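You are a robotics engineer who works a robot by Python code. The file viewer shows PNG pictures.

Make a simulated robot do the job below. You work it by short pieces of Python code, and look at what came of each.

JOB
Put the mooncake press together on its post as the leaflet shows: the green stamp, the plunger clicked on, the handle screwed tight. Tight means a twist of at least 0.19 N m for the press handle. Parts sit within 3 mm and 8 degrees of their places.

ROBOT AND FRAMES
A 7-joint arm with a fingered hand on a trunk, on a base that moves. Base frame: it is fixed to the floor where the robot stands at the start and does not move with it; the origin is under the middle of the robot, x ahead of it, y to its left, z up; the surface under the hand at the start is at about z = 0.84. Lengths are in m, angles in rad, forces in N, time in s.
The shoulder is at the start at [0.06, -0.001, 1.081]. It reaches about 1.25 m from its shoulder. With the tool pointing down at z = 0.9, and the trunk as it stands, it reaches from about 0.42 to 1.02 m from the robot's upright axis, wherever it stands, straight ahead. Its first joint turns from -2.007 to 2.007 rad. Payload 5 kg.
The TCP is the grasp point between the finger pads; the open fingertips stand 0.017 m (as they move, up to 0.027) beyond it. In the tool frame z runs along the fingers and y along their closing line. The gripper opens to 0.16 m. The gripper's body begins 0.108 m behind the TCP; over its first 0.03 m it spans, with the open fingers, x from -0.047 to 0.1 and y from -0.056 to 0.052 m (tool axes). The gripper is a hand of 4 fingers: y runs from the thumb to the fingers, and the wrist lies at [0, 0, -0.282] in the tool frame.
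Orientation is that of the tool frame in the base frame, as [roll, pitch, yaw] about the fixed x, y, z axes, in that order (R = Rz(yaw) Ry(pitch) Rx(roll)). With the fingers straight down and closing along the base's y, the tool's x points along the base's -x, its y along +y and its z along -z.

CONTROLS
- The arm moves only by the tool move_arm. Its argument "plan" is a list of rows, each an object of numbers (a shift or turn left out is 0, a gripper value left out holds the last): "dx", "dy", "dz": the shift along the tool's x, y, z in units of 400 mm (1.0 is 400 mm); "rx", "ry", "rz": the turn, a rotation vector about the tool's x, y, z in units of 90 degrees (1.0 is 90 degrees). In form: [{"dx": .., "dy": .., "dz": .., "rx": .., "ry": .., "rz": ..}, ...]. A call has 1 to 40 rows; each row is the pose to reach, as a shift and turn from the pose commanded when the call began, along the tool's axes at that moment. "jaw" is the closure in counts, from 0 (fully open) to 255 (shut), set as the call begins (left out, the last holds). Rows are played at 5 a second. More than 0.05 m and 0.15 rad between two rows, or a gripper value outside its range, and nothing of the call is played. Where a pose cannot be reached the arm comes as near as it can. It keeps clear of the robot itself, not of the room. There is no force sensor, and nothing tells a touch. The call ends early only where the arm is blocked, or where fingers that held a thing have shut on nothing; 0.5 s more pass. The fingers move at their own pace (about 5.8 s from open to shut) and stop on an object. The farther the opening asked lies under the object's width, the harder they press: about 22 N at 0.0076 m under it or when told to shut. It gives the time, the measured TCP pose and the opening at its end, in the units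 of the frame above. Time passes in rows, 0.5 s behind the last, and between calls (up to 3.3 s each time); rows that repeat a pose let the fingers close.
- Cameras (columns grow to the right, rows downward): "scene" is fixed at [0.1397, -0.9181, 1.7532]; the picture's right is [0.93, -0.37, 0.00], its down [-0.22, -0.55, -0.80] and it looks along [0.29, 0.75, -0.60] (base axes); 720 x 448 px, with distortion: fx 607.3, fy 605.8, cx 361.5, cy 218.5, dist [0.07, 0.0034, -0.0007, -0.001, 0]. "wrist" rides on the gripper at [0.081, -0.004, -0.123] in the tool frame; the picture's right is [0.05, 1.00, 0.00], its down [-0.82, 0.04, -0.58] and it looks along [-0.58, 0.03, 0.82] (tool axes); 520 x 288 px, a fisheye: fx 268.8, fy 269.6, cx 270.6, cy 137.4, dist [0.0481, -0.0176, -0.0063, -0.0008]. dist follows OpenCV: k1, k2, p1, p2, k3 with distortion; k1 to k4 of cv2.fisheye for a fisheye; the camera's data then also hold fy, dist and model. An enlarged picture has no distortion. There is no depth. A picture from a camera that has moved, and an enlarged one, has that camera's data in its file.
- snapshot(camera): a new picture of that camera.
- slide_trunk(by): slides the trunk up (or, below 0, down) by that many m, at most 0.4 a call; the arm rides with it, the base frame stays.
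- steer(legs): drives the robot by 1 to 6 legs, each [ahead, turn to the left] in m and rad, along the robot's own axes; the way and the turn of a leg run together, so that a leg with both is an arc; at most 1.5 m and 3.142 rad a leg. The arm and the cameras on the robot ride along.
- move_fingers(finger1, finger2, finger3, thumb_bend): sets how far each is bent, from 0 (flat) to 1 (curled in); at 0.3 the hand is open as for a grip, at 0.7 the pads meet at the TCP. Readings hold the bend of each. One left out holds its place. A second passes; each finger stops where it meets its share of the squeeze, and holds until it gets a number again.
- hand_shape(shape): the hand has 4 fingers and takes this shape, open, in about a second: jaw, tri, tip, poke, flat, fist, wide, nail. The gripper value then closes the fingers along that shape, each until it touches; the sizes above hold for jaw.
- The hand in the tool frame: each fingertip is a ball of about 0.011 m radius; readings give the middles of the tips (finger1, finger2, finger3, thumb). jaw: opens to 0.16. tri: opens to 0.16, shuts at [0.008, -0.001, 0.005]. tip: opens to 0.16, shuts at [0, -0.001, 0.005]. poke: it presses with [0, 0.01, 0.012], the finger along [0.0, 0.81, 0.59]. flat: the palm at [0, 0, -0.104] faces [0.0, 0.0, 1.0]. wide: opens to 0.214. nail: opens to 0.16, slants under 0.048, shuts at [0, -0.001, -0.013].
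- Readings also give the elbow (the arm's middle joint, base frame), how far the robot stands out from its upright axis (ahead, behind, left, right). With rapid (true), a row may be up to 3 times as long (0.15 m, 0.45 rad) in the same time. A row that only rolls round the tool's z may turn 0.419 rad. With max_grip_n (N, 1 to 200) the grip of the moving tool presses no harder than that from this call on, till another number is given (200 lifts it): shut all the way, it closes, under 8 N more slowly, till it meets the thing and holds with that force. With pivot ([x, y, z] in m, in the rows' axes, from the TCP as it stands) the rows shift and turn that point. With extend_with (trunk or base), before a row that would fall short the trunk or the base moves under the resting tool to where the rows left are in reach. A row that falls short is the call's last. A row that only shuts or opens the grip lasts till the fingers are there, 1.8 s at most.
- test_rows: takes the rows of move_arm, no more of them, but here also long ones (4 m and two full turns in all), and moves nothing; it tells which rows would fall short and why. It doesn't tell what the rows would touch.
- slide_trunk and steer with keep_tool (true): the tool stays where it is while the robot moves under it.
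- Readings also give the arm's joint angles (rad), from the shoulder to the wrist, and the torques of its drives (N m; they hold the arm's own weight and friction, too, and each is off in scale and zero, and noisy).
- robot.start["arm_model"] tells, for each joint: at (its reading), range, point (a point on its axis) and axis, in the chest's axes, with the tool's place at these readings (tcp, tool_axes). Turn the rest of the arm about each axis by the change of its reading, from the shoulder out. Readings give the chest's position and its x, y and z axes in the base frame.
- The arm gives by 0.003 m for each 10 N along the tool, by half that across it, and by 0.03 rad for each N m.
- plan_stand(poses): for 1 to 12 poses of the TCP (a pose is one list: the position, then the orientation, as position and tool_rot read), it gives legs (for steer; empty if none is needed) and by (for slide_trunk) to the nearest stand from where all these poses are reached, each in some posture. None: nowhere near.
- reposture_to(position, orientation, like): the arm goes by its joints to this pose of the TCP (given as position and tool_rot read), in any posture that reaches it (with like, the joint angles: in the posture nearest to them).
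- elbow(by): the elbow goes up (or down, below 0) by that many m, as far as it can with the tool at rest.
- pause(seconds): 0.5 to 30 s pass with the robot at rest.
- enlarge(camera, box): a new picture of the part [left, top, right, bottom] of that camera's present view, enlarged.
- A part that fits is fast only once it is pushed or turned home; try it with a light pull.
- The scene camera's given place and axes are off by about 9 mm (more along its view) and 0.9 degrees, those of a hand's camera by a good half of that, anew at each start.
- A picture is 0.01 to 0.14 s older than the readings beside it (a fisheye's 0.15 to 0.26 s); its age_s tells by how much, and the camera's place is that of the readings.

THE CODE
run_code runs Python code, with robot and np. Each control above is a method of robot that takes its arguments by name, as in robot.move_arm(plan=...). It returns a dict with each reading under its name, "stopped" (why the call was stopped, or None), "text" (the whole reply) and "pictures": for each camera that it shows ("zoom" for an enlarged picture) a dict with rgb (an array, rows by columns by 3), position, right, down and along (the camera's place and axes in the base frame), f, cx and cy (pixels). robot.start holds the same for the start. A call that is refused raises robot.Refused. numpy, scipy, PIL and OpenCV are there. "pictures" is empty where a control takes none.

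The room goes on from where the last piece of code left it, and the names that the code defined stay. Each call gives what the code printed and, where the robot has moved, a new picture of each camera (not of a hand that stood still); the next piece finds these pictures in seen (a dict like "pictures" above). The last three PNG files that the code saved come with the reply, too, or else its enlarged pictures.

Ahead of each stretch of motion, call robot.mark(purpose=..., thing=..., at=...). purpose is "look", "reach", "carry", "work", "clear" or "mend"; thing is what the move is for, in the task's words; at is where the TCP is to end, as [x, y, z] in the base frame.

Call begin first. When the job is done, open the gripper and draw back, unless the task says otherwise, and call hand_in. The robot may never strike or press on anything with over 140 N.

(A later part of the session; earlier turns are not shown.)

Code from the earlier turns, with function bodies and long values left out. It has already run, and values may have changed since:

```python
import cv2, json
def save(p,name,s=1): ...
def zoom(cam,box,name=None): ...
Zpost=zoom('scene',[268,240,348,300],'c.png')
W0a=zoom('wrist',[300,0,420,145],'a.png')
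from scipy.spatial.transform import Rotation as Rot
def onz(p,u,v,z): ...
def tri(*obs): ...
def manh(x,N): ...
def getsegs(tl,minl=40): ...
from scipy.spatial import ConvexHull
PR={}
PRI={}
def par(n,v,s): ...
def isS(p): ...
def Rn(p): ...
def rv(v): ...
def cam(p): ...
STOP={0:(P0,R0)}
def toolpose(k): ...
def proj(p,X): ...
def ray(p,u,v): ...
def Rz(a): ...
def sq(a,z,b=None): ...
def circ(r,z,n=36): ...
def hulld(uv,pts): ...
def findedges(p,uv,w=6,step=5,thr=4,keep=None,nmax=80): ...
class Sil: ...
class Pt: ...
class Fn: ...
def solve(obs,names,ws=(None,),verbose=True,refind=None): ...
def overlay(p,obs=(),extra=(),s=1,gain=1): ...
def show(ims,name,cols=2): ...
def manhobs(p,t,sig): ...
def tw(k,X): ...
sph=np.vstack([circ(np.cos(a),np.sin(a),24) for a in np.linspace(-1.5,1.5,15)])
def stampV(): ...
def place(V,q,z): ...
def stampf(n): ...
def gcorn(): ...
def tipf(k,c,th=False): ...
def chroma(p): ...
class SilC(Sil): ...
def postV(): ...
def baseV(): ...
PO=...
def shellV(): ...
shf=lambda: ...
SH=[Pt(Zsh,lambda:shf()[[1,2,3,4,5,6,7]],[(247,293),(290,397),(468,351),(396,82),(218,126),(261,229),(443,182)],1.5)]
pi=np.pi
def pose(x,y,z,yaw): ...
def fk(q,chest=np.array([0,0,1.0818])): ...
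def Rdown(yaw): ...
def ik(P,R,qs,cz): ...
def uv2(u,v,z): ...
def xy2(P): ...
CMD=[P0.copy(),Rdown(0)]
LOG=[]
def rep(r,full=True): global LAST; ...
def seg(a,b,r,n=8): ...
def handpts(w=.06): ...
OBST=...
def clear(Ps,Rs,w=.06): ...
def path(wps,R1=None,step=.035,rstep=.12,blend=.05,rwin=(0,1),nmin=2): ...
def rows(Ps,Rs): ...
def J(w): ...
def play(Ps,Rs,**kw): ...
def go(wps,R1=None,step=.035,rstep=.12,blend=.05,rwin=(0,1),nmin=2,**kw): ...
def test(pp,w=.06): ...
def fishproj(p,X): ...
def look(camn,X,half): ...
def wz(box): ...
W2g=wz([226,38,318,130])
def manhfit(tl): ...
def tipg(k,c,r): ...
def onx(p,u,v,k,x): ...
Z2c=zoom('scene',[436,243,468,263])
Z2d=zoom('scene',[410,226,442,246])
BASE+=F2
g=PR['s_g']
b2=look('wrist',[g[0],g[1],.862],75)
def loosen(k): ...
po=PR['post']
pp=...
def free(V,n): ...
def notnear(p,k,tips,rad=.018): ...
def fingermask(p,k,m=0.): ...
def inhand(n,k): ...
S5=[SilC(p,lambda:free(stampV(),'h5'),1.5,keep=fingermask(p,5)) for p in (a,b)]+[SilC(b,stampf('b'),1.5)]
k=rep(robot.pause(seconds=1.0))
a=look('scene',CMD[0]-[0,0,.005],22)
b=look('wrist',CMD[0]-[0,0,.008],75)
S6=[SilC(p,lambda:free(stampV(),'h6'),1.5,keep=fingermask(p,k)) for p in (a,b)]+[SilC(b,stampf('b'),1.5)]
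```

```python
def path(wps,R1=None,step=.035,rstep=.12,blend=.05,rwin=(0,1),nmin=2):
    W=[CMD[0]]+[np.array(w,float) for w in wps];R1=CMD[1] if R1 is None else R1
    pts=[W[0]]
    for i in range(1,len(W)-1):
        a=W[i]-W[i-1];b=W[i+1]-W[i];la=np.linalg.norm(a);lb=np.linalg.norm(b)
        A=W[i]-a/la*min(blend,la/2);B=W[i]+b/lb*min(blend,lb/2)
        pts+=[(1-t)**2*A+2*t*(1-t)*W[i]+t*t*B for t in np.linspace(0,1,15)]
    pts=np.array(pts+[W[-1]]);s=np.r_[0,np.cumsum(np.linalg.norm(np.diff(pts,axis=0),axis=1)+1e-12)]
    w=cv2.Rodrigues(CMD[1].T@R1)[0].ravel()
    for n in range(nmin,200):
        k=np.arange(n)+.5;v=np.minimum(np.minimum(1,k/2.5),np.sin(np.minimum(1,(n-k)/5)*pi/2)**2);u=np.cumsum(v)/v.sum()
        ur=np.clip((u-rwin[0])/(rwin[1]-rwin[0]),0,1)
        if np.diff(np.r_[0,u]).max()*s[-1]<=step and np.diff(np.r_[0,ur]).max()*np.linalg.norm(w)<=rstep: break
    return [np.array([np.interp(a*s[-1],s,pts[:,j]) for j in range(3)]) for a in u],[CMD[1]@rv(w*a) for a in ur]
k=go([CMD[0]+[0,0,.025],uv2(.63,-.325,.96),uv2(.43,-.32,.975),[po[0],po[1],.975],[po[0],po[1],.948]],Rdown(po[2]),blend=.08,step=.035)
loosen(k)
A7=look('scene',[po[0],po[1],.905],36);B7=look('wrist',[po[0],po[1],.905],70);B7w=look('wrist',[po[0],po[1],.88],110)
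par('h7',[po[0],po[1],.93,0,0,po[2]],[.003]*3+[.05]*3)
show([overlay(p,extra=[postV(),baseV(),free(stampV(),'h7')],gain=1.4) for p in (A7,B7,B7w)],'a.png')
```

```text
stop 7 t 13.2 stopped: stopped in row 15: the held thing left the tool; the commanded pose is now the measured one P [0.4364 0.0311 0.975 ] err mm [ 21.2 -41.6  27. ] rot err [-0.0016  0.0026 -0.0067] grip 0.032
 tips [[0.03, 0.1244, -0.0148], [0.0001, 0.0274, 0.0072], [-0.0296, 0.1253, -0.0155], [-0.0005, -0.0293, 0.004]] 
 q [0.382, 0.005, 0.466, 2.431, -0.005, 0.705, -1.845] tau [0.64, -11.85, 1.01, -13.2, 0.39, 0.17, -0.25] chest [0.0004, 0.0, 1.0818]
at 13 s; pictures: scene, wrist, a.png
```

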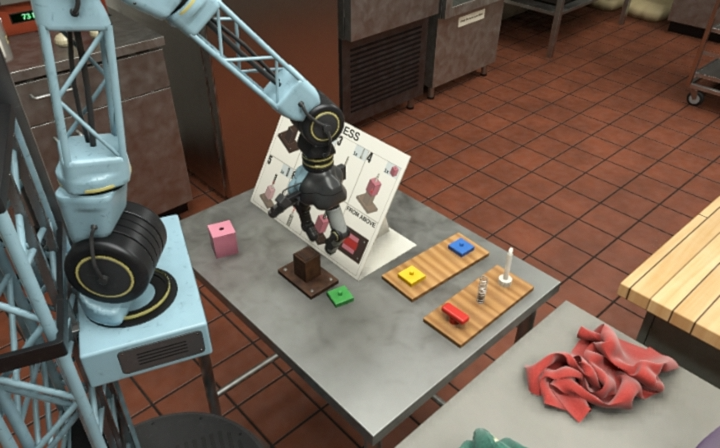

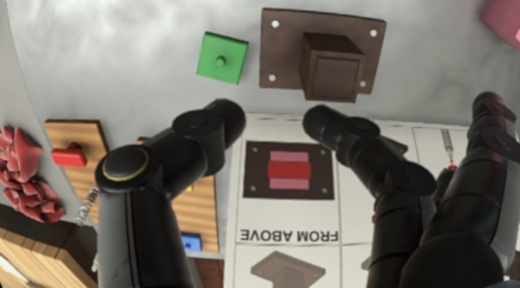

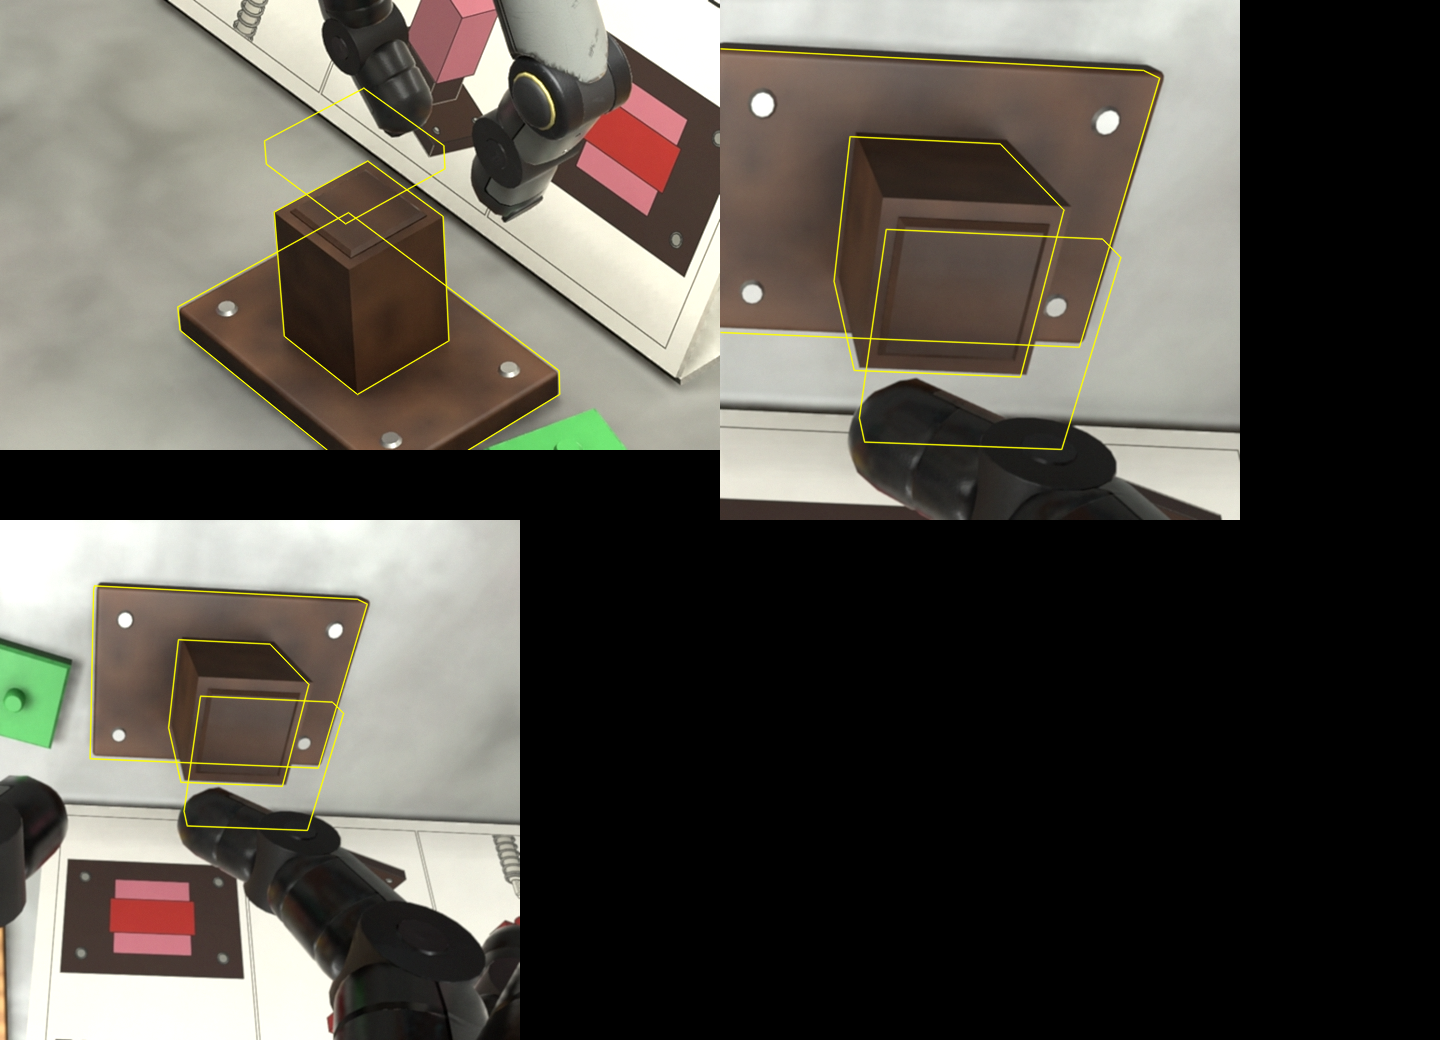

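```python
CMD[0],CMD[1]=STOP[7][0].copy(),STOP[7][1].copy()
A7g=zoom('scene',[310,275,374,315]);B7g=wz([183,18,263,98]);B7p=wz([285,20,379,114])
c=onz(A7g,345,225,.852);print(c)
par('s7',[c[0],c[1],.54],[.02,.02,.3])
f7=lambda:place(stampV(),PR['s7'],PR['zt'][0])
show([overlay(p,extra=[f7(),postV()],gain=1.3) for p in (A7g,B7g,B7p)],'a.png')
```

```text
[ 0.4599 -0.0181  0.852 ]
at 13 s; pictures: a.png
```

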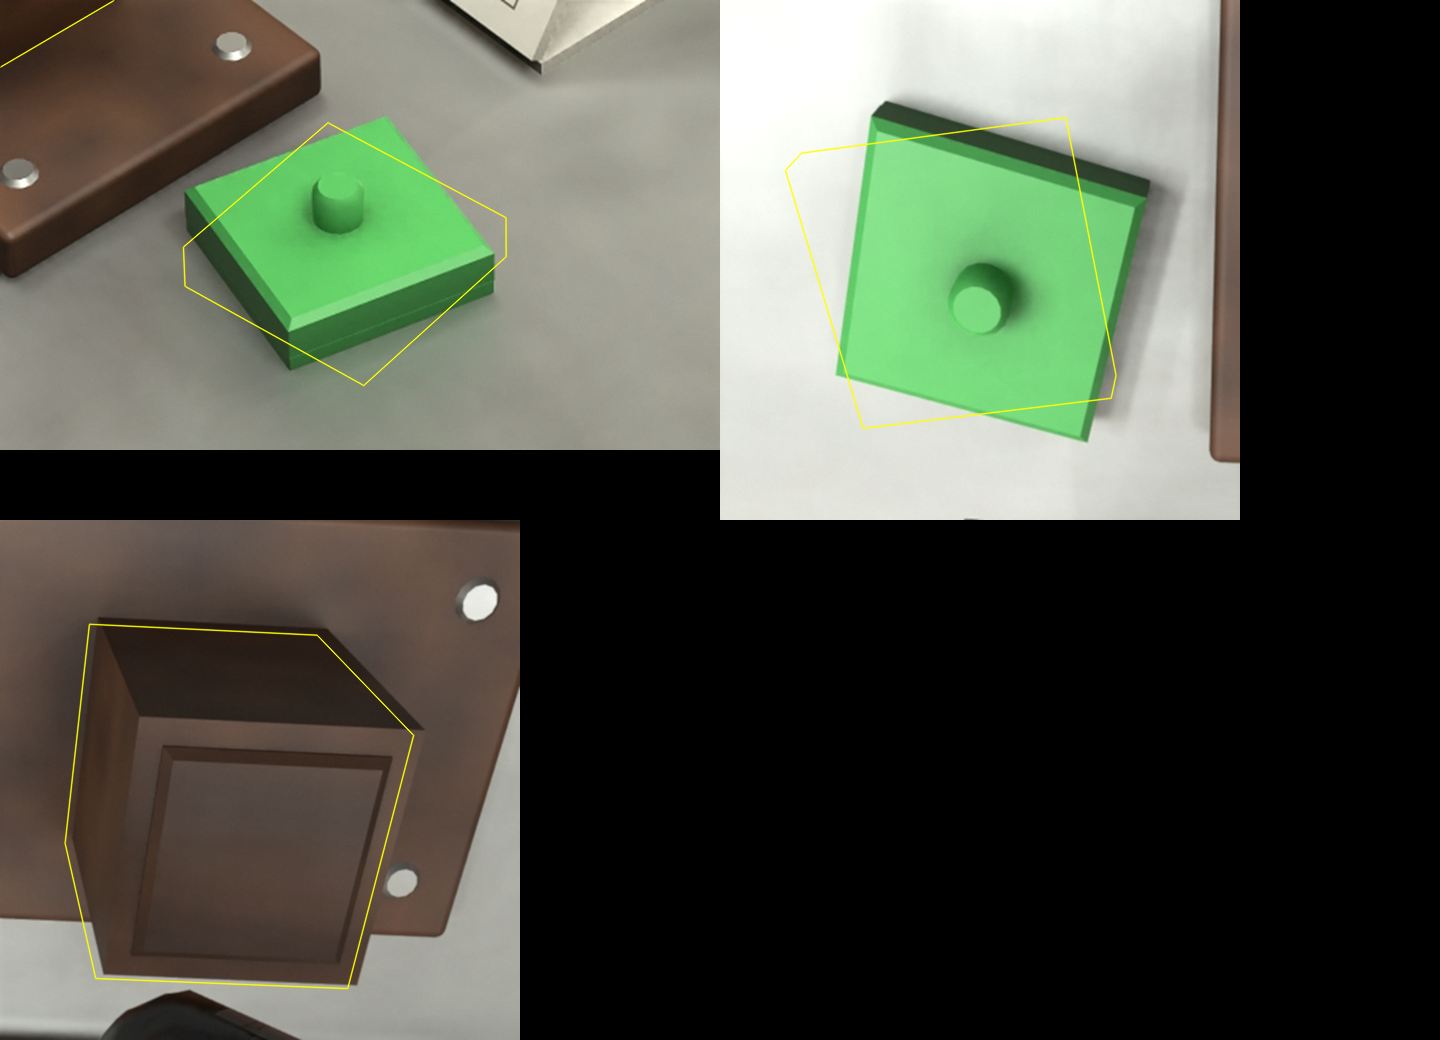

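```python
PR['s7'][2]=.15
P7=[Pt(A7g,lambda:f7()[[5,6,7,2,3]],[(185,193),(289,332),(494,254),(290,370),(494,292)],1.5),Pt(B7g,lambda:f7()[[6,5,4,7]],[(151,117),(426,199),(367,442),(116,375)],2),
    Pt(B7p,lambda:postV()[[2,1,6,5,4,7,10,9,8,11,14,13]],[(97,97),(327,109),(139,196),(424,210),(357,466),(104,454),(162,225),(393,237),(341,444),(131,435),(173,239),(383,250)],1.5)]
S7=[SilC(B7g,f7,3),SilC(A7g,f7,2.5),Sil(Zpost,lambda:postV()[:8],2.5)]
PRI['zt']=(np.array([.84]),np.array([.004]))
names=['sc','wc','room','zb','zt','sd','hs','s_g','s_y','s_b','p_lf','p_pt','p_tc','n0','n2','n7','post','pd','bd','s7']
solve(P7[:2],['s7'],ws=(100,None),verbose=False)
BASE+=P7+PO+[Fn(lambda:(PR['post'][2]-PR['room'])/.002)]
solve(BASE,names,ws=(20,),refind=[],verbose=False)
BASE+=S7
solve(BASE,names,ws=(5,),refind=S7)
s7=PR['s7'];po=PR['post'];print(xy2([s7[0],s7[1],0]),xy2([po[0],po[1],0]))
OBST['post']=seg([po[0],po[1],.85],[po[0],po[1],.885],.031)
for yaw in (s7[2]+pi/2,s7[2]-pi/2):
    pp=path([[s7[0],s7[1],.965],[s7[0],s7[1],.857]],Rdown(yaw),rwin=(0,.6),rstep=.14);test(pp,.052)
    print(ik(np.array([s7[0],s7[1],.857]),Rdown(yaw),np.array(LAST['joint angles']),1.0818))
```

```text
sc [ 0.0023 -0.0021  0.0016  0.0051  0.0077  0.0001] +- [0.0028 0.0007 0.0027 0.0004 0.0022 0.0016]
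wc [-0.0021  0.0004 -0.0011 -0.0024  0.0023  0.0003] +- [0.0004 0.0003 0.0006 0.0014 0.002  0.0023]
room [0.3662] +- [0.0027]
zb [0.8514] +- [0.0008]
zt [0.8385] +- [0.0009]
sd [0.0219 0.0103 0.0016 0.0015] +- [0.0001 0.0001 0.0001 0.0002]
hs [0.0197] +- [0.0002]
s_g [0.6999 0.0004 0.3103] +- [0.0006 0.0005 0.0032]
s_y [ 0.6239 -0.0239  0.309 ] +- [0.0005 0.0005 0.0052]
s_b [0.776  0.0248 0.3096] +- [0.0007 0.0007 0.0044]
p_lf [0.6915 0.0866 0.8432] +- [0.001  0.0014 0.002 ]
p_pt [ 0.8063 -0.1135  0.9488] +- [0.0009 0.0008 0.0007]
p_tc [ 0.9313 -0.1451  0.839 ] +- [0.0019 0.0015 0.002 ]
n0 [-0.0003  0.0002  0.0002  0.0019  0.0005 -0.0009] +- [0.0004 0.0005 0.0005 0.0014 0.0014 0.0013]
n2 [-0.     -0.0001 -0.0002 -0.0007  0.0011  0.0007] +- [0.0005 0.0005 0.0005 0.0014 0.0014 0.0013]
n7 [ 0.0004 -0.0001  0.     -0.0006 -0.0024  0.0006] +- [0.0005 0.0005 0.0005 0.0018 0.0016 0.0015]
post [0.4147 0.0737 0.3669] +- [0.0006 0.0007 0.0031]
pd [0.021  0.0114 0.0695 0.0171 0.0015 0.0019] +- [0.0001 0.0003 0.0003 0.0001 0.0001 0.0004]
bd [0.0394 0.0596] +- [0.0003 0.0003]
s7 [ 0.4595 -0.0137  0.1268] +- [0.0006 0.0006 0.0037]
med res [(3, 0.2), (3, 0.23), (6, 0.34), (2, 0.2), (2, 0.39), (2, 0.21), (2, 0.77), (2, 0.34), (2, 0.42), (12, 0.7), (6, 0.63), (38, 0.07), (34, 0.05), (26, 0.05), (2, 0.23), (80, 0.1), (80, 0.15), (80, 0.09), (71, 0.36), (80, 0.16), (62, 0.36), (79, 0.1), (2, 0.3), (2, 0.14), (2, 0.33), (2, 0.29), (8, 0.62), (3, 0.25), (80, 0.11), (80, 0.05), (4, 0.35), (4, 1.08), (3, 1.01), (3, 0.17), (10, 0.2), (8, 0.09), (24, 0.36), (20, 0.42), (12, 0.35), (1, 0.36), (80, 0.06), (80, 0.08), (73, 0.08)]
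[ 0.4243 -0.1768  0.    ] [ 0.4137 -0.0792  0.    ]
20 rows {'leaflet': np.float64(0.02), 'plunger': np.float64(0.28), 'spring': np.float64(0.22), 'handle': np.float64(0.155), 'post': np.float64(0.033)} would fall short: row 11, 12, 13, 14 (row 11: the arm would meet the robot's body; short by 0.009 m and 0.14 rad; another posture of the arm reaches the last pose; with extend_with the robot looks for a place from which the rows are in reach)
fingertips at the last pose, as now bent (base frame): [[0.339, -0.06, 0.872], [0.433, -0.018, 0.85], [0.331, -0.001, 0.872], [0.488, -0.011, 0.853]]
(array([ 0.8048,  0.4186,  0.8613,  2.46  , -0.6948,  0.5025, -2.6258]), np.float64(6.310537082573825e-05))
26 rows {'leaflet': np.float64(-0.012), 'plunger': np.float64(0.218), 'spring': np.float64(0.16), 'handle': np.float64(0.101), 'post': np.float64(0.033)} every row is in reach
fingertips at the last pose, as now bent (base frame): [[0.579, 0.031, 0.872], [0.486, -0.011, 0.85], [0.587, -0.029, 0.872], [0.431, -0.018, 0.853]]
(array([-0.1856,  0.297 , -0.2403,  2.4602,  0.1809,  0.3982, -0.3383]), np.float64(3.5371136500781402e-06))
at 13 s; pictures: scene, wrist
```

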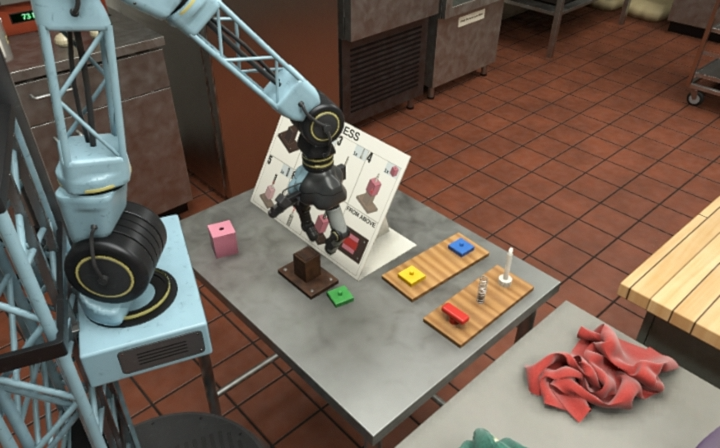

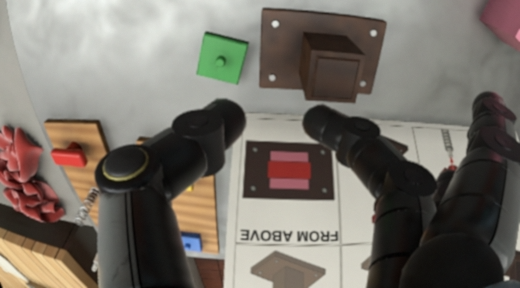

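```python
yaw=s7[2]+pi/2
for zend,rw in ((.885,(0,1)),(.875,(0,1)),(.875,(0,.9))):
    pp=path([[s7[0],s7[1],.965],[s7[0],s7[1],zend]],Rdown(yaw),rwin=rw,rstep=.14);test(pp,.052)
```

```text
14 rows {'leaflet': np.float64(0.031), 'plunger': np.float64(0.276), 'spring': np.float64(0.216), 'handle': np.float64(0.16), 'post': np.float64(0.033)} every row is in reach
fingertips at the last pose, as now bent (base frame): [[0.339, -0.06, 0.9], [0.432, -0.018, 0.878], [0.331, -0.001, 0.9], [0.488, -0.011, 0.881]]
14 rows {'leaflet': np.float64(0.027), 'plunger': np.float64(0.276), 'spring': np.float64(0.215), 'handle': np.float64(0.157), 'post': np.float64(0.033)} every row is in reach
fingertips at the last pose, as now bent (base frame): [[0.339, -0.06, 0.89], [0.432, -0.018, 0.868], [0.331, -0.001, 0.89], [0.488, -0.011, 0.871]]
15 rows {'leaflet': np.float64(0.027), 'plunger': np.float64(0.276), 'spring': np.float64(0.217), 'handle': np.float64(0.159), 'post': np.float64(0.033)} every row is in reach
fingertips at the last pose, as now bent (base frame): [[0.339, -0.06, 0.89], [0.432, -0.018, 0.868], [0.331, -0.001, 0.89], [0.488, -0.011, 0.871]]
at 13 s; pictures: scene, wrist
```

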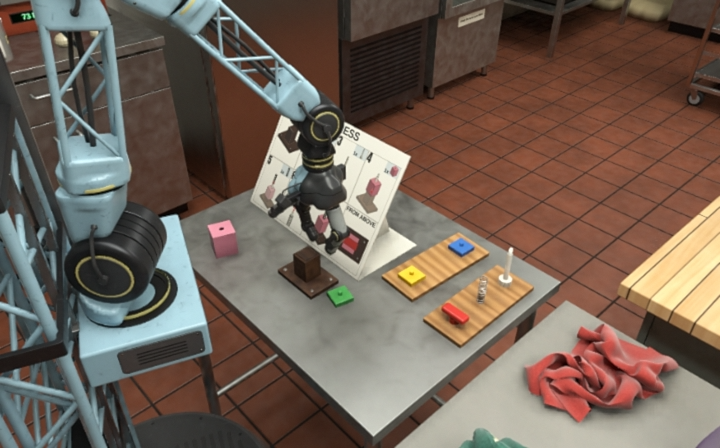

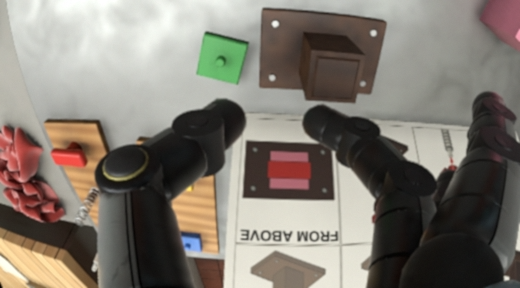

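```python
robot.mark(purpose='mend',thing='green stamp',at=[s7[0],s7[1],.855])
k=go([[s7[0],s7[1],.965],[s7[0],s7[1],.878]],Rdown(yaw),rstep=.14,jaw=J(.052));loosen(k)
A8=look('scene',[s7[0],s7[1],.86],26);B8=look('wrist',[s7[0],s7[1],.85],75)
S8=[SilC(B8,f7,2,keep=fingermask(B8,k))];solve(S8,['n%d'%k],ws=(14,5))
T,R=toolpose(k);print(T,R.T@([s7[0],s7[1],PR['zt'][0]]-T))
ft=np.array(LAST['fingertips']);E=[tw(k,ft[1]+.011*sph),tw(k,ft[3]+.013*sph)]
show([overlay(p,S8,extra=E,gain=1.3) for p in (A8,B8)],'a.png')
```

```text
stop 8 t 16.3 stopped: None P [ 0.4597 -0.0138  0.8786] err mm [ 0.2 -0.1  0.6] rot err [-0.0004  0.0036 -0.004 ] grip 0.0509
 tips [[0.03, 0.1244, -0.0148], [0.0001, 0.0359, 0.0066], [-0.0296, 0.1253, -0.0155], [0.0, -0.0387, 0.004]] 
 q [0.572, 0.281, 0.586, 2.452, -0.333, 0.478, -2.971] tau [0.28, -19.18, 3.14, -9.73, 0.42, 0.16, -0.22] chest [0.0002, 0.0, 1.0817]
n8 [ 0.0019 -0.001   0.0009 -0.0001 -0.0003 -0.0009] +- [0.0001 0.0002 0.0003 0.002  0.002  0.0018]
med res [(79, 0.15)]
[ 0.4616 -0.0148  0.8795] [-0.0013  0.0018  0.041 ]
at 16 s; pictures: scene, wrist, a.png
```

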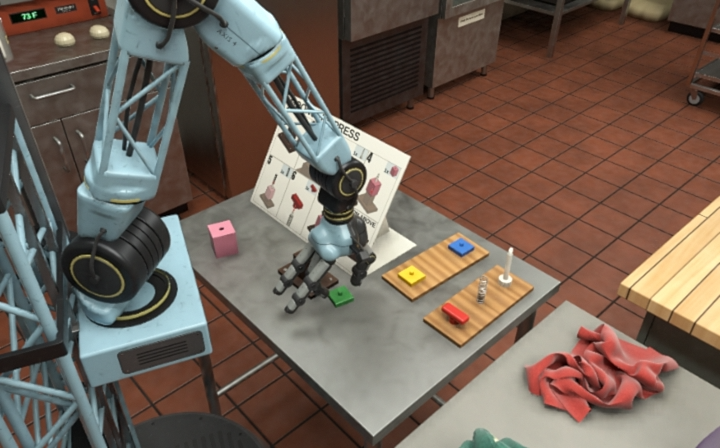

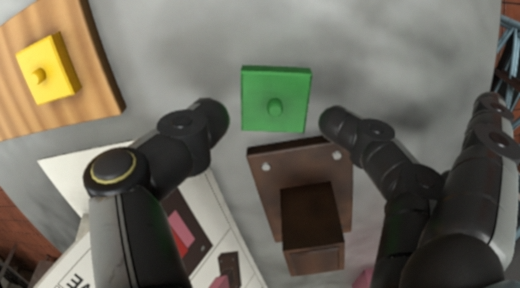

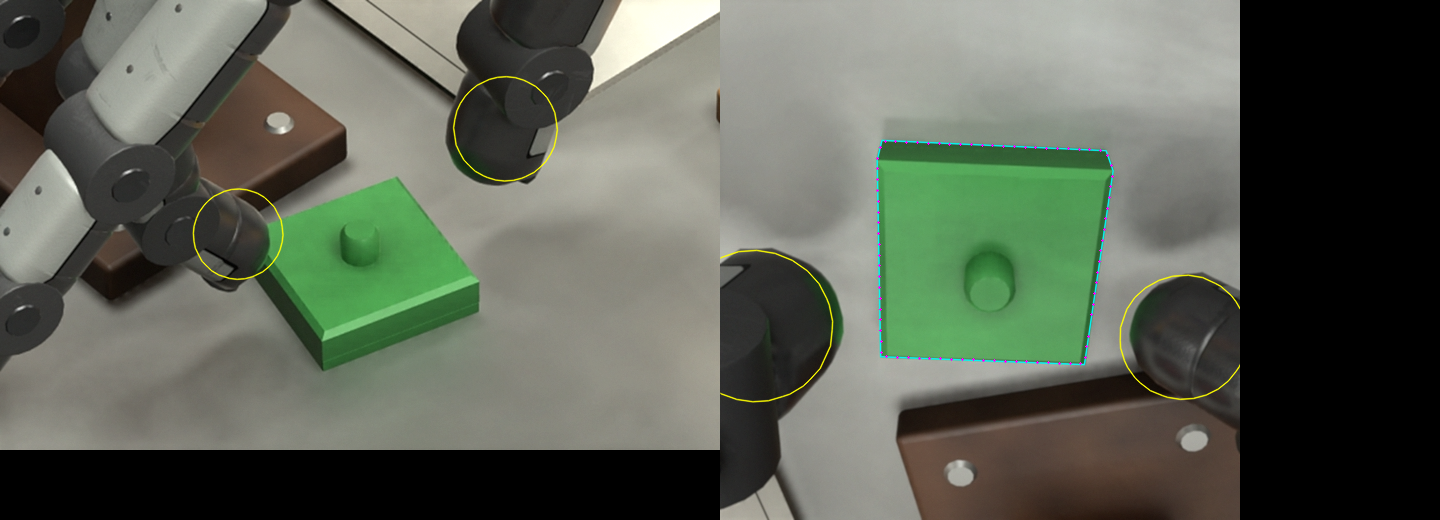

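```python
for p in (W0a,W2g,b2,S5[1].p,S6[1].p,B7,B8):
    T,R=STOP[p['stop']];print(p['stop'],R.T@(p['position']-T),Rot.from_matrix(R.T@Rn(p)).as_rotvec())
for i,l in enumerate(LOG):
    T,R,_,_=fk(np.array(l['joint angles']),np.array(l['chest position']));print(i+1,np.round((T-STOP[i+1][0])*1000,1),cv2.Rodrigues(R@STOP[i+1][1].T)[0].ravel())
```

```text
0 [ 0.0818 -0.0053 -0.1251] [-0.491  -0.4675  1.4655]
2 [ 0.0818 -0.0049 -0.124 ] [-0.4937 -0.4649  1.4684]
3 [ 0.0817 -0.0044 -0.1238] [-0.4922 -0.4659  1.4675]
5 [ 0.0808 -0.004  -0.123 ] [-0.4901 -0.464   1.468 ]
6 [ 0.0811 -0.004  -0.1229] [-0.4914 -0.4652  1.4681]
7 [ 0.083  -0.0049 -0.1227] [-0.4943 -0.4679  1.4661]
8 [ 0.0812 -0.0031 -0.1219] [-0.4898 -0.469   1.4653]
1 [0.5 1.  2.8] [-0.0006 -0.0013  0.0008]
2 [0.2 0.8 1. ] [ 0.0012  0.0015 -0.0012]
3 [-0.2  0.2  0.8] [-0.0001  0.001  -0.0007]
4 [-0.1  0.4  1.6] [ 0.0001  0.0031 -0.0001]
5 [0.2 0.7 0.7] [-0.0008  0.0013 -0.0008]
6 [-0.1  0.8 -0.2] [ 0.0004  0.0013 -0.0008]
7 [ 0.2 -0.   1.6] [ 0.0006 -0.0037  0.0005]
8 [-0.8  0.7  0.5] [ 0.0034 -0.0018  0.0006]
at 16 s; pictures: none, as the robot has not moved
```

```python
MT=np.array([.081,-.004,-.123]);MR=rv([-.4918,-.4665,1.467])
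def fromcam(p): R=Rn(p)@MR.T;return p['position']-R@MT,R
for p in (W0a,W2g,b2,S5[1].p,S6[1].p,B7,B8):
    STOP[p['stop']]=fromcam(p);PRI['n%d'%p['stop']]=(np.zeros(6),np.array([.0007]*3+[.0015]*3))
CM={8:(CMD[0].copy(),CMD[1].copy())}
def rep(r,full=True):
    global LAST;LAST=r;LOG.append({k:v for k,v in r.items() if k!='pictures'})
    P=np.array(r['position']);R=Rot.from_euler('xyz',r['tool_rot']).as_matrix()
    k=max(STOP)+1;STOP[k]=fromcam(robot.snapshot(camera='wrist')['pictures']['wrist']);par('n%d'%k,np.zeros(6),[.0007]*3+[.0015]*3);CM[k]=(CMD[0].copy(),CMD[1].copy())
    print('stop',k,'t',r['time'],'stopped:',r['stopped'],'P',P,'err mm',np.round((P-CMD[0])*1000,1),np.round((STOP[k][0]-CMD[0])*1000,1),'rot err',cv2.Rodrigues(R@CMD[1].T)[0].ravel(),'grip',r['grip_width'])
    if full: print(' tips',r['fingertips'],'\n q',r['joint angles'],'tau',r['joint torques'],'chest',r['chest position'])
    if r['stopped']: CMD[0]=(P+STOP[k][0])/2;CMD[1]=R
    return k
B8p=wz([240,135,385,280])
S8+=[Sil(B8p,lambda:postV()[:8],2.5,keep=lambda q,n:q[1]>340)]
BASE+=S8;names+=['n8']
solve(BASE,names,ws=(8,4),refind=S8)
T,R=toolpose(8);print(T-CMD[0],R.T@([*PR['s7'][:2],PR['zt'][0]]-T),cv2.Rodrigues(R@CMD[1].T)[0].ravel())
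E=[tw(8,ft[1]+.011*sph),tw(8,ft[3]+.013*sph)]
show([overlay(p,S8,extra=E,gain=1.3) for p in (A8,B8,B8p)],'a.png')
```

```text
sc [ 0.0005 -0.0025 -0.001   0.0051  0.0086  0.0008] +- [0.0027 0.0007 0.0029 0.0004 0.0022 0.0016]
wc [-0.0027  0.0002 -0.0027 -0.0029  0.0022  0.0024] +- [0.0003 0.0003 0.0005 0.0011 0.0019 0.0023]
room [0.365] +- [0.0027]
zb [0.8523] +- [0.0008]
zt [0.8391] +- [0.0008]
sd [0.0219 0.0103 0.0016 0.0015] +- [0.0001 0.0001 0.0001 0.0002]
hs [0.0198] +- [0.0002]
s_g [ 0.6992 -0.0003  0.3091] +- [0.0006 0.0006 0.0032]
s_y [ 0.623  -0.0245  0.3078] +- [0.0005 0.0005 0.0052]
s_b [0.7753 0.024  0.3083] +- [0.0008 0.0007 0.0043]
p_lf [0.6908 0.086  0.844 ] +- [0.001  0.0015 0.002 ]
p_pt [ 0.8054 -0.1145  0.9499] +- [0.0009 0.0008 0.0007]
p_tc [ 0.9306 -0.1463  0.84  ] +- [0.002  0.0015 0.002 ]
n0 [-0.0005  0.      0.0002  0.0006  0.0005 -0.0004] +- [0.0005 0.0005 0.0006 0.0011 0.0011 0.0011]
n2 [-0.0001  0.     -0.0004 -0.0015  0.001   0.0011] +- [0.0005 0.0005 0.0005 0.0011 0.0011 0.0011]
n7 [ 0.0002  0.0005 -0.0005 -0.0002 -0.0021  0.0019] +- [0.0005 0.0005 0.0005 0.0014 0.0013 0.0012]
post [0.4137 0.0734 0.3657] +- [0.0005 0.0006 0.003 ]
pd [0.021  0.0118 0.0699 0.0171 0.0015 0.0019] +- [0.0001 0.0003 0.0003 0.0001 0.0001 0.0004]
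bd [0.0394 0.0597] +- [0.0003 0.0004]
s7 [ 0.4586 -0.0139  0.1262] +- [0.0005 0.0005 0.0034]
n8 [ 0.0005 -0.0005  0.0007 -0.0001  0.0015 -0.0023] +- [0.0005 0.0005 0.0005 0.0014 0.0014 0.0013]
med res [(3, 0.2), (3, 0.02), (6, 0.25), (2, 0.21), (2, 0.39), (2, 0.28), (2, 0.74), (2, 0.33), (2, 0.44), (12, 0.68), (6, 0.61), (38, 0.03), (34, 0.02), (26, 0.04), (2, 0.23), (80, 0.1), (80, 0.14), (80, 0.08), (71, 0.37), (80, 0.17), (62, 0.36), (79, 0.1), (2, 0.3), (2, 0.18), (2, 0.32), (2, 0.26), (8, 0.63), (3, 0.44), (80, 0.11), (80, 0.05), (4, 0.42), (4, 1.12), (3, 0.94), (3, 0.22), (10, 0.19), (8, 0.16), (24, 0.34), (20, 0.31), (12, 0.52), (1, 0.35), (80, 0.02), (80, 0.08), (73, 0.09), (79, 0.07), (37, 0.23)]
[ 0.0002 -0.0007  0.0002] [-0.0006  0.0009  0.0391] [ 0.0004  0.002  -0.0056]
at 16 s; pictures: a.png
```

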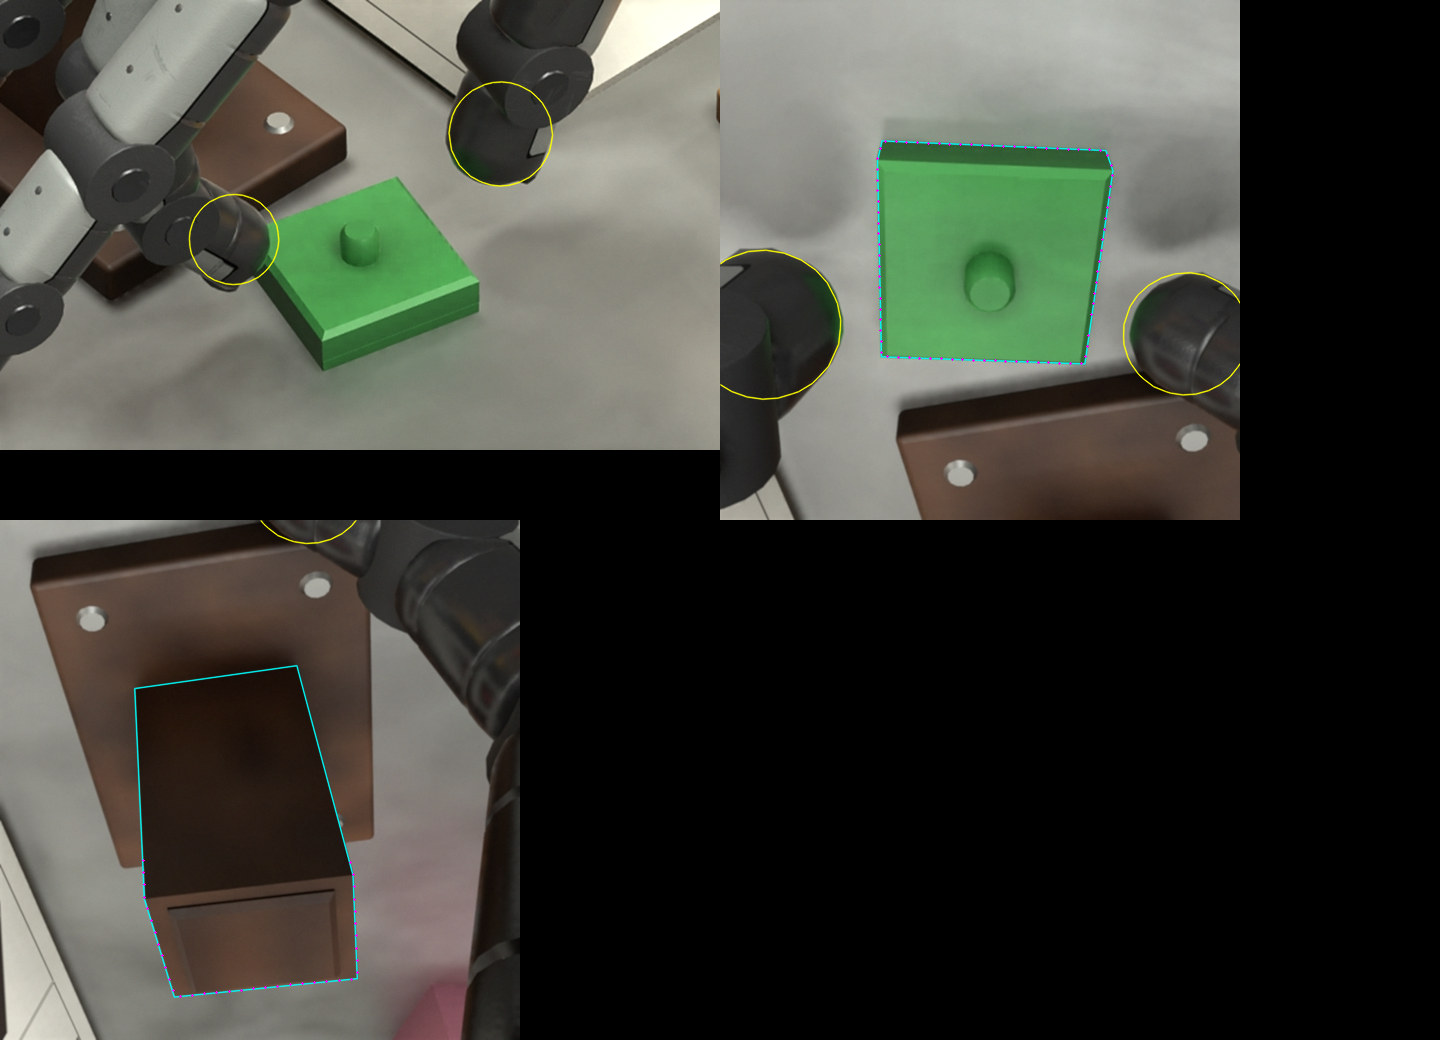

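```python
par('ih',[0,0,.019,0,0,0],[.003]*3+[.05]*3);par('dz',[0.],.003)
def heldf(V,n,k,dz=None): 
    return lambda: tw(k,(V()*[-1,1,-1])@rv(PR[n][3:]).T+PR[n][:3]+([0,0,PR[dz][0]] if dz else 0))
o5=SilC(S5[1].p,heldf(stampV,'ih',5),1,keep=S5[1].keep);solve([o5],['ih'],ws=(10,4))
o6=SilC(S6[1].p,heldf(stampV,'ih',6,'dz'),1,keep=S6[1].keep);solve([o6],['dz'],ws=(4,4))
```

```text
ih [-0.0002 -0.0003  0.0193 -0.0229 -0.005  -0.0026] +- [0.0001 0.0001 0.0002 0.008  0.0064 0.0039]
med res [(54, 0.27)]
dz [-0.] +- [0.0001]
med res [(54, 0.23)]
at 16 s; pictures: none, as the robot has not moved
```

```python
T,R=toolpose(8);tgt=CMD[0]+np.array([*PR['s7'][:2],PR['zt'][0]+.0140])-T
k=go([tgt],step=.008)
a=look('scene',[s7[0],s7[1],.85],24);b=look('wrist',[s7[0],s7[1],.85],75)
S=[SilC(b,f7,2,keep=fingermask(b,k))];solve(S,['n%d'%k],ws=(14,5))
T,R=toolpose(k);print(T,R.T@([*PR['s7'][:2],PR['zt'][0]]-T))
show([overlay(p,S,gain=1.3) for p in (a,b)],'a.png')
```

```text
stop 9 t 17.7 stopped: None P [ 0.4586 -0.0137  0.8569] err mm [ 0.2 -0.5  4. ] [-0.8  0.2  6.9] rot err [ 0.0022 -0.0013  0.002 ] grip 0.0529
 tips [[0.03, 0.1244, -0.0148], [-0.0003, 0.0365, 0.0067], [-0.0296, 0.1253, -0.0155], [0.0, -0.0387, 0.004]] 
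 q [0.597, 0.342, 0.62, 2.461, -0.469, 0.443, -2.845] tau [-0.19, -14.61, 3.81, -5.6, 0.44, 0.08, -0.24] chest [-0.0005, -0.0009, 1.0807]
n9 [ 0.0019 -0.0005 -0.0012 -0.0001 -0.0002  0.0003] +- [0.0001 0.0001 0.0003 0.0015 0.0015 0.0014]
med res [(72, 0.07)]
[ 0.4594 -0.0135  0.8586] [0.0003 0.0009 0.0195]
at 18 s; pictures: scene, wrist, a.png
```

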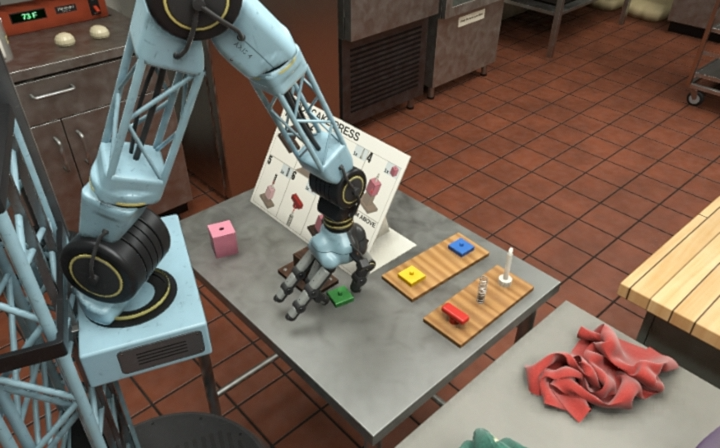

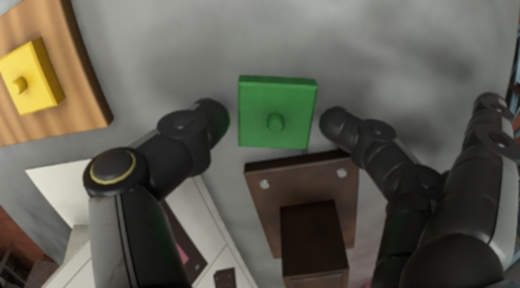

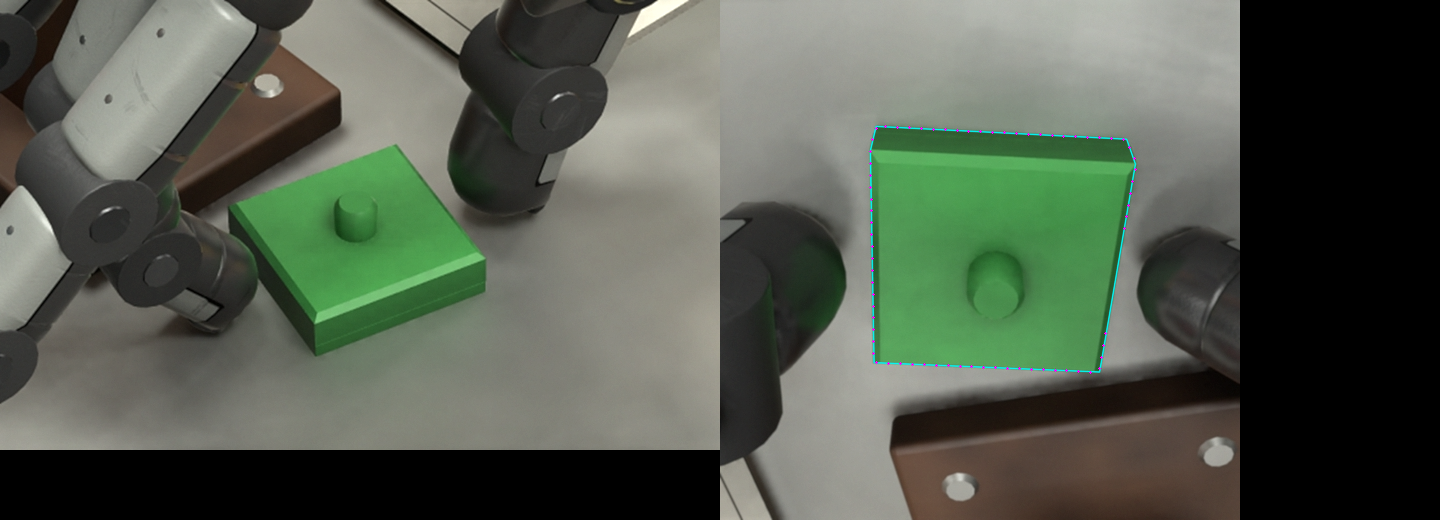

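```python
ft=np.array(LAST['fingertips']);E=[tw(k,ft[1]+.011*sph),tw(k,ft[3]+.013*sph)]
a1=look('scene',tw(k,ft[1]),11);a2=look('scene',tw(k,ft[3]),11)
show([overlay(p,gain=2) for p in (a1,a2)]+[overlay(p,extra=E+[f7()],gain=2) for p in (a1,a2)],'a.png')
```

```text
at 18 s; pictures: a.png
```

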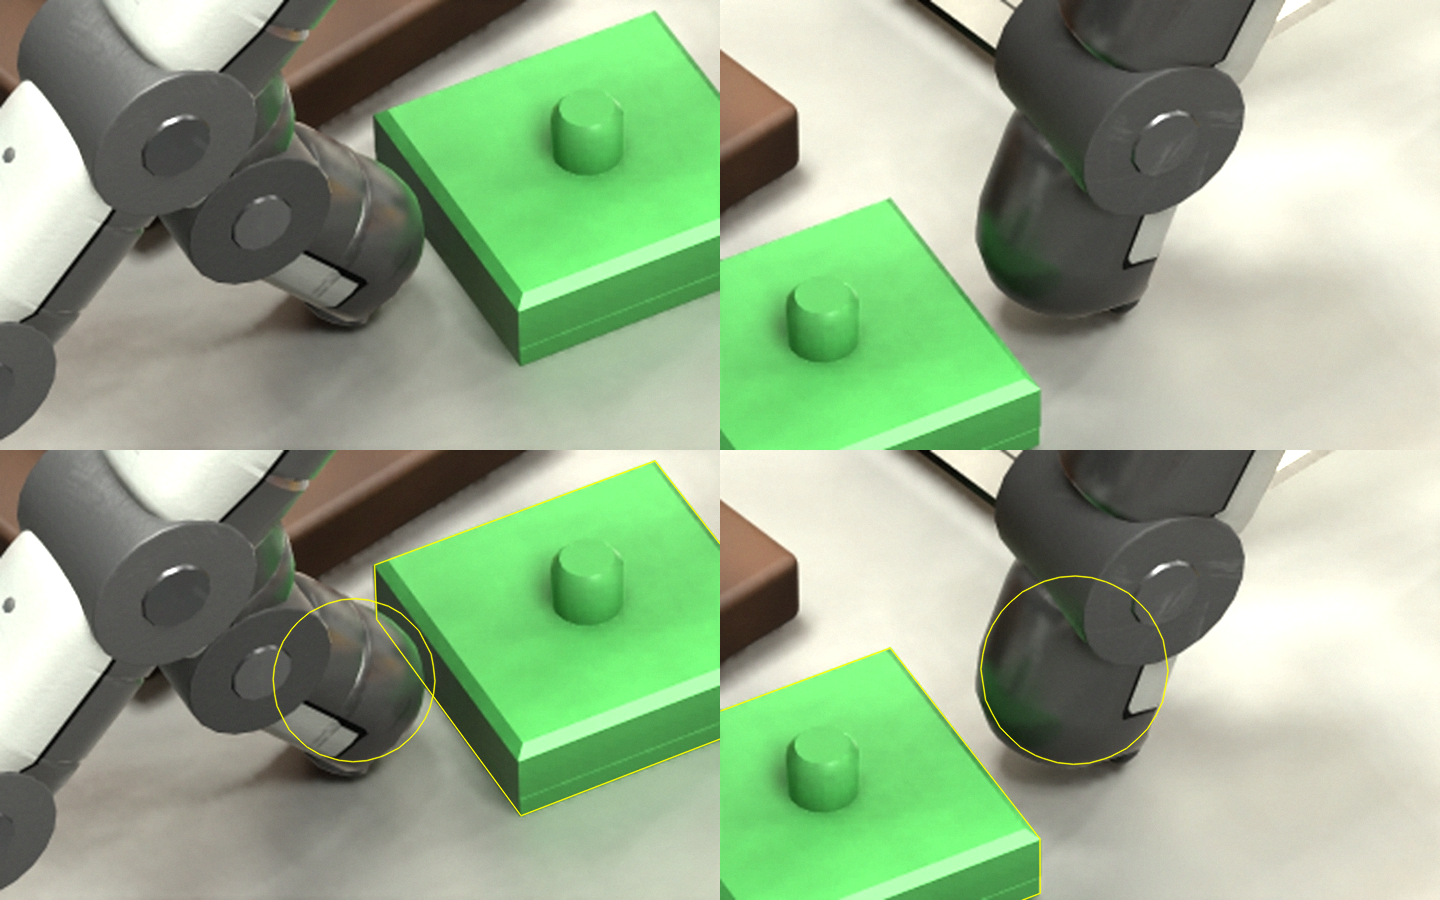

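```python
def tritool(*obs):
    A=np.zeros((3,3));b=np.zeros(3);Rr=[]
    for p,u,v,kk in obs:
        T,R=toolpose(kk);o,d=ray(p,u,v);o=R.T@(o-T);d=R.T@d;M=np.eye(3)-np.outer(d,d);A+=M;b+=M@o;Rr.append((o,M))
    x=np.linalg.solve(A,b);return x,[np.linalg.norm(M@(x-o)) for o,M in Rr]
print(tritool((Z2c,359,346,2),(a2,400,319,9)),tritool((Z2d,338,316,2),(a1,362,327,9)))
print(onx(a2,400,319,9,.0065),onx(a1,362,327,9,.0055))
```

```text
(array([ 0.0025, -0.0444,  0.0226]), [np.float64(0.0004974344315554901), np.float64(0.0004974344315554788)]) (array([0.0055, 0.0387, 0.0187]), [np.float64(0.00018087190893573637), np.float64(0.00018087190893563776)])
[ 0.0065 -0.0424  0.0191] [0.0055 0.0386 0.019 ]
at 18 s; pictures: none, as the robot has not moved
```

```python
P=CMD[0]+[-.0003,0,.0042]
k=play([P]*6,[CMD[1]]*6,jaw=255,max_grip_n=6)
BOX=[200,40,350,190]
b=wz(BOX);o=SilC(b,heldf(stampV,'ih',k),1,keep=fingermask(b,k));solve([o],['ih'],ws=(12,4))
k=go([CMD[0]+[0,0,.007]],step=.004)
b1=wz(BOX);o1=SilC(b1,heldf(stampV,'ih',k),1,keep=fingermask(b1,k));solve([o1],['ih'],ws=(12,4))
a=look('scene',[s7[0],s7[1],.85],20)
show([overlay(b,[o],gain=1.3),overlay(b1,[o1],gain=1.3),overlay(a,gain=1.5)],'a.png')
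```

```text
stop 10 t 19.4 stopped: None P [ 0.4584 -0.0132  0.857 ] err mm [ 0.3  0.  -0.1] [0.5 0.5 2.9] rot err [ 0.0006 -0.0046  0.002 ] grip 0.0411
 tips [[0.03, 0.1133, -0.006], [-0.0006, 0.0305, 0.0056], [-0.0303, 0.1131, -0.0056], [0.0, -0.0328, 0.003]] 
 q [0.6, 0.339, 0.623, 2.464, -0.468, 0.436, -2.847] tau [0.59, -18.11, 4.1, -8.19, 0.49, 0.47, -0.26] chest [-0.0001, -0.0006, 1.0804]
ih [ 0.0011 -0.0001  0.019  -0.0087  0.0084  0.0041] +- [0.0001 0.0001 0.0002 0.0072 0.006  0.0035]
med res [(56, 0.07)]
stop 11 t 20.2 stopped: None P [ 0.4577 -0.0145  0.8635] err mm [-0.4 -1.3 -0.6] [-1.8  0.   0.7] rot err [0.0009 0.0007 0.001 ] grip 0.0401
 tips [[0.0301, 0.0984, 0.0028], [-0.0006, 0.0305, 0.0056], [-0.0302, 0.0977, 0.0029], [-0.0002, -0.0319, 0.0037]] 
 q [0.572, 0.316, 0.59, 2.461, -0.405, 0.449, -2.908] tau [0.95, -19.51, 4.43, -9.8, 0.42, 0.2, -0.26] chest [0.001, -0.0018, 1.0806]
ih [ 0.0011  0.0003  0.0191 -0.0351 -0.0003 -0.0021] +- [0.0001 0.0001 0.0002 0.0084 0.006  0.0042]
med res [(55, 0.12)]
at 20 s; pictures: scene, wrist, a.png
```

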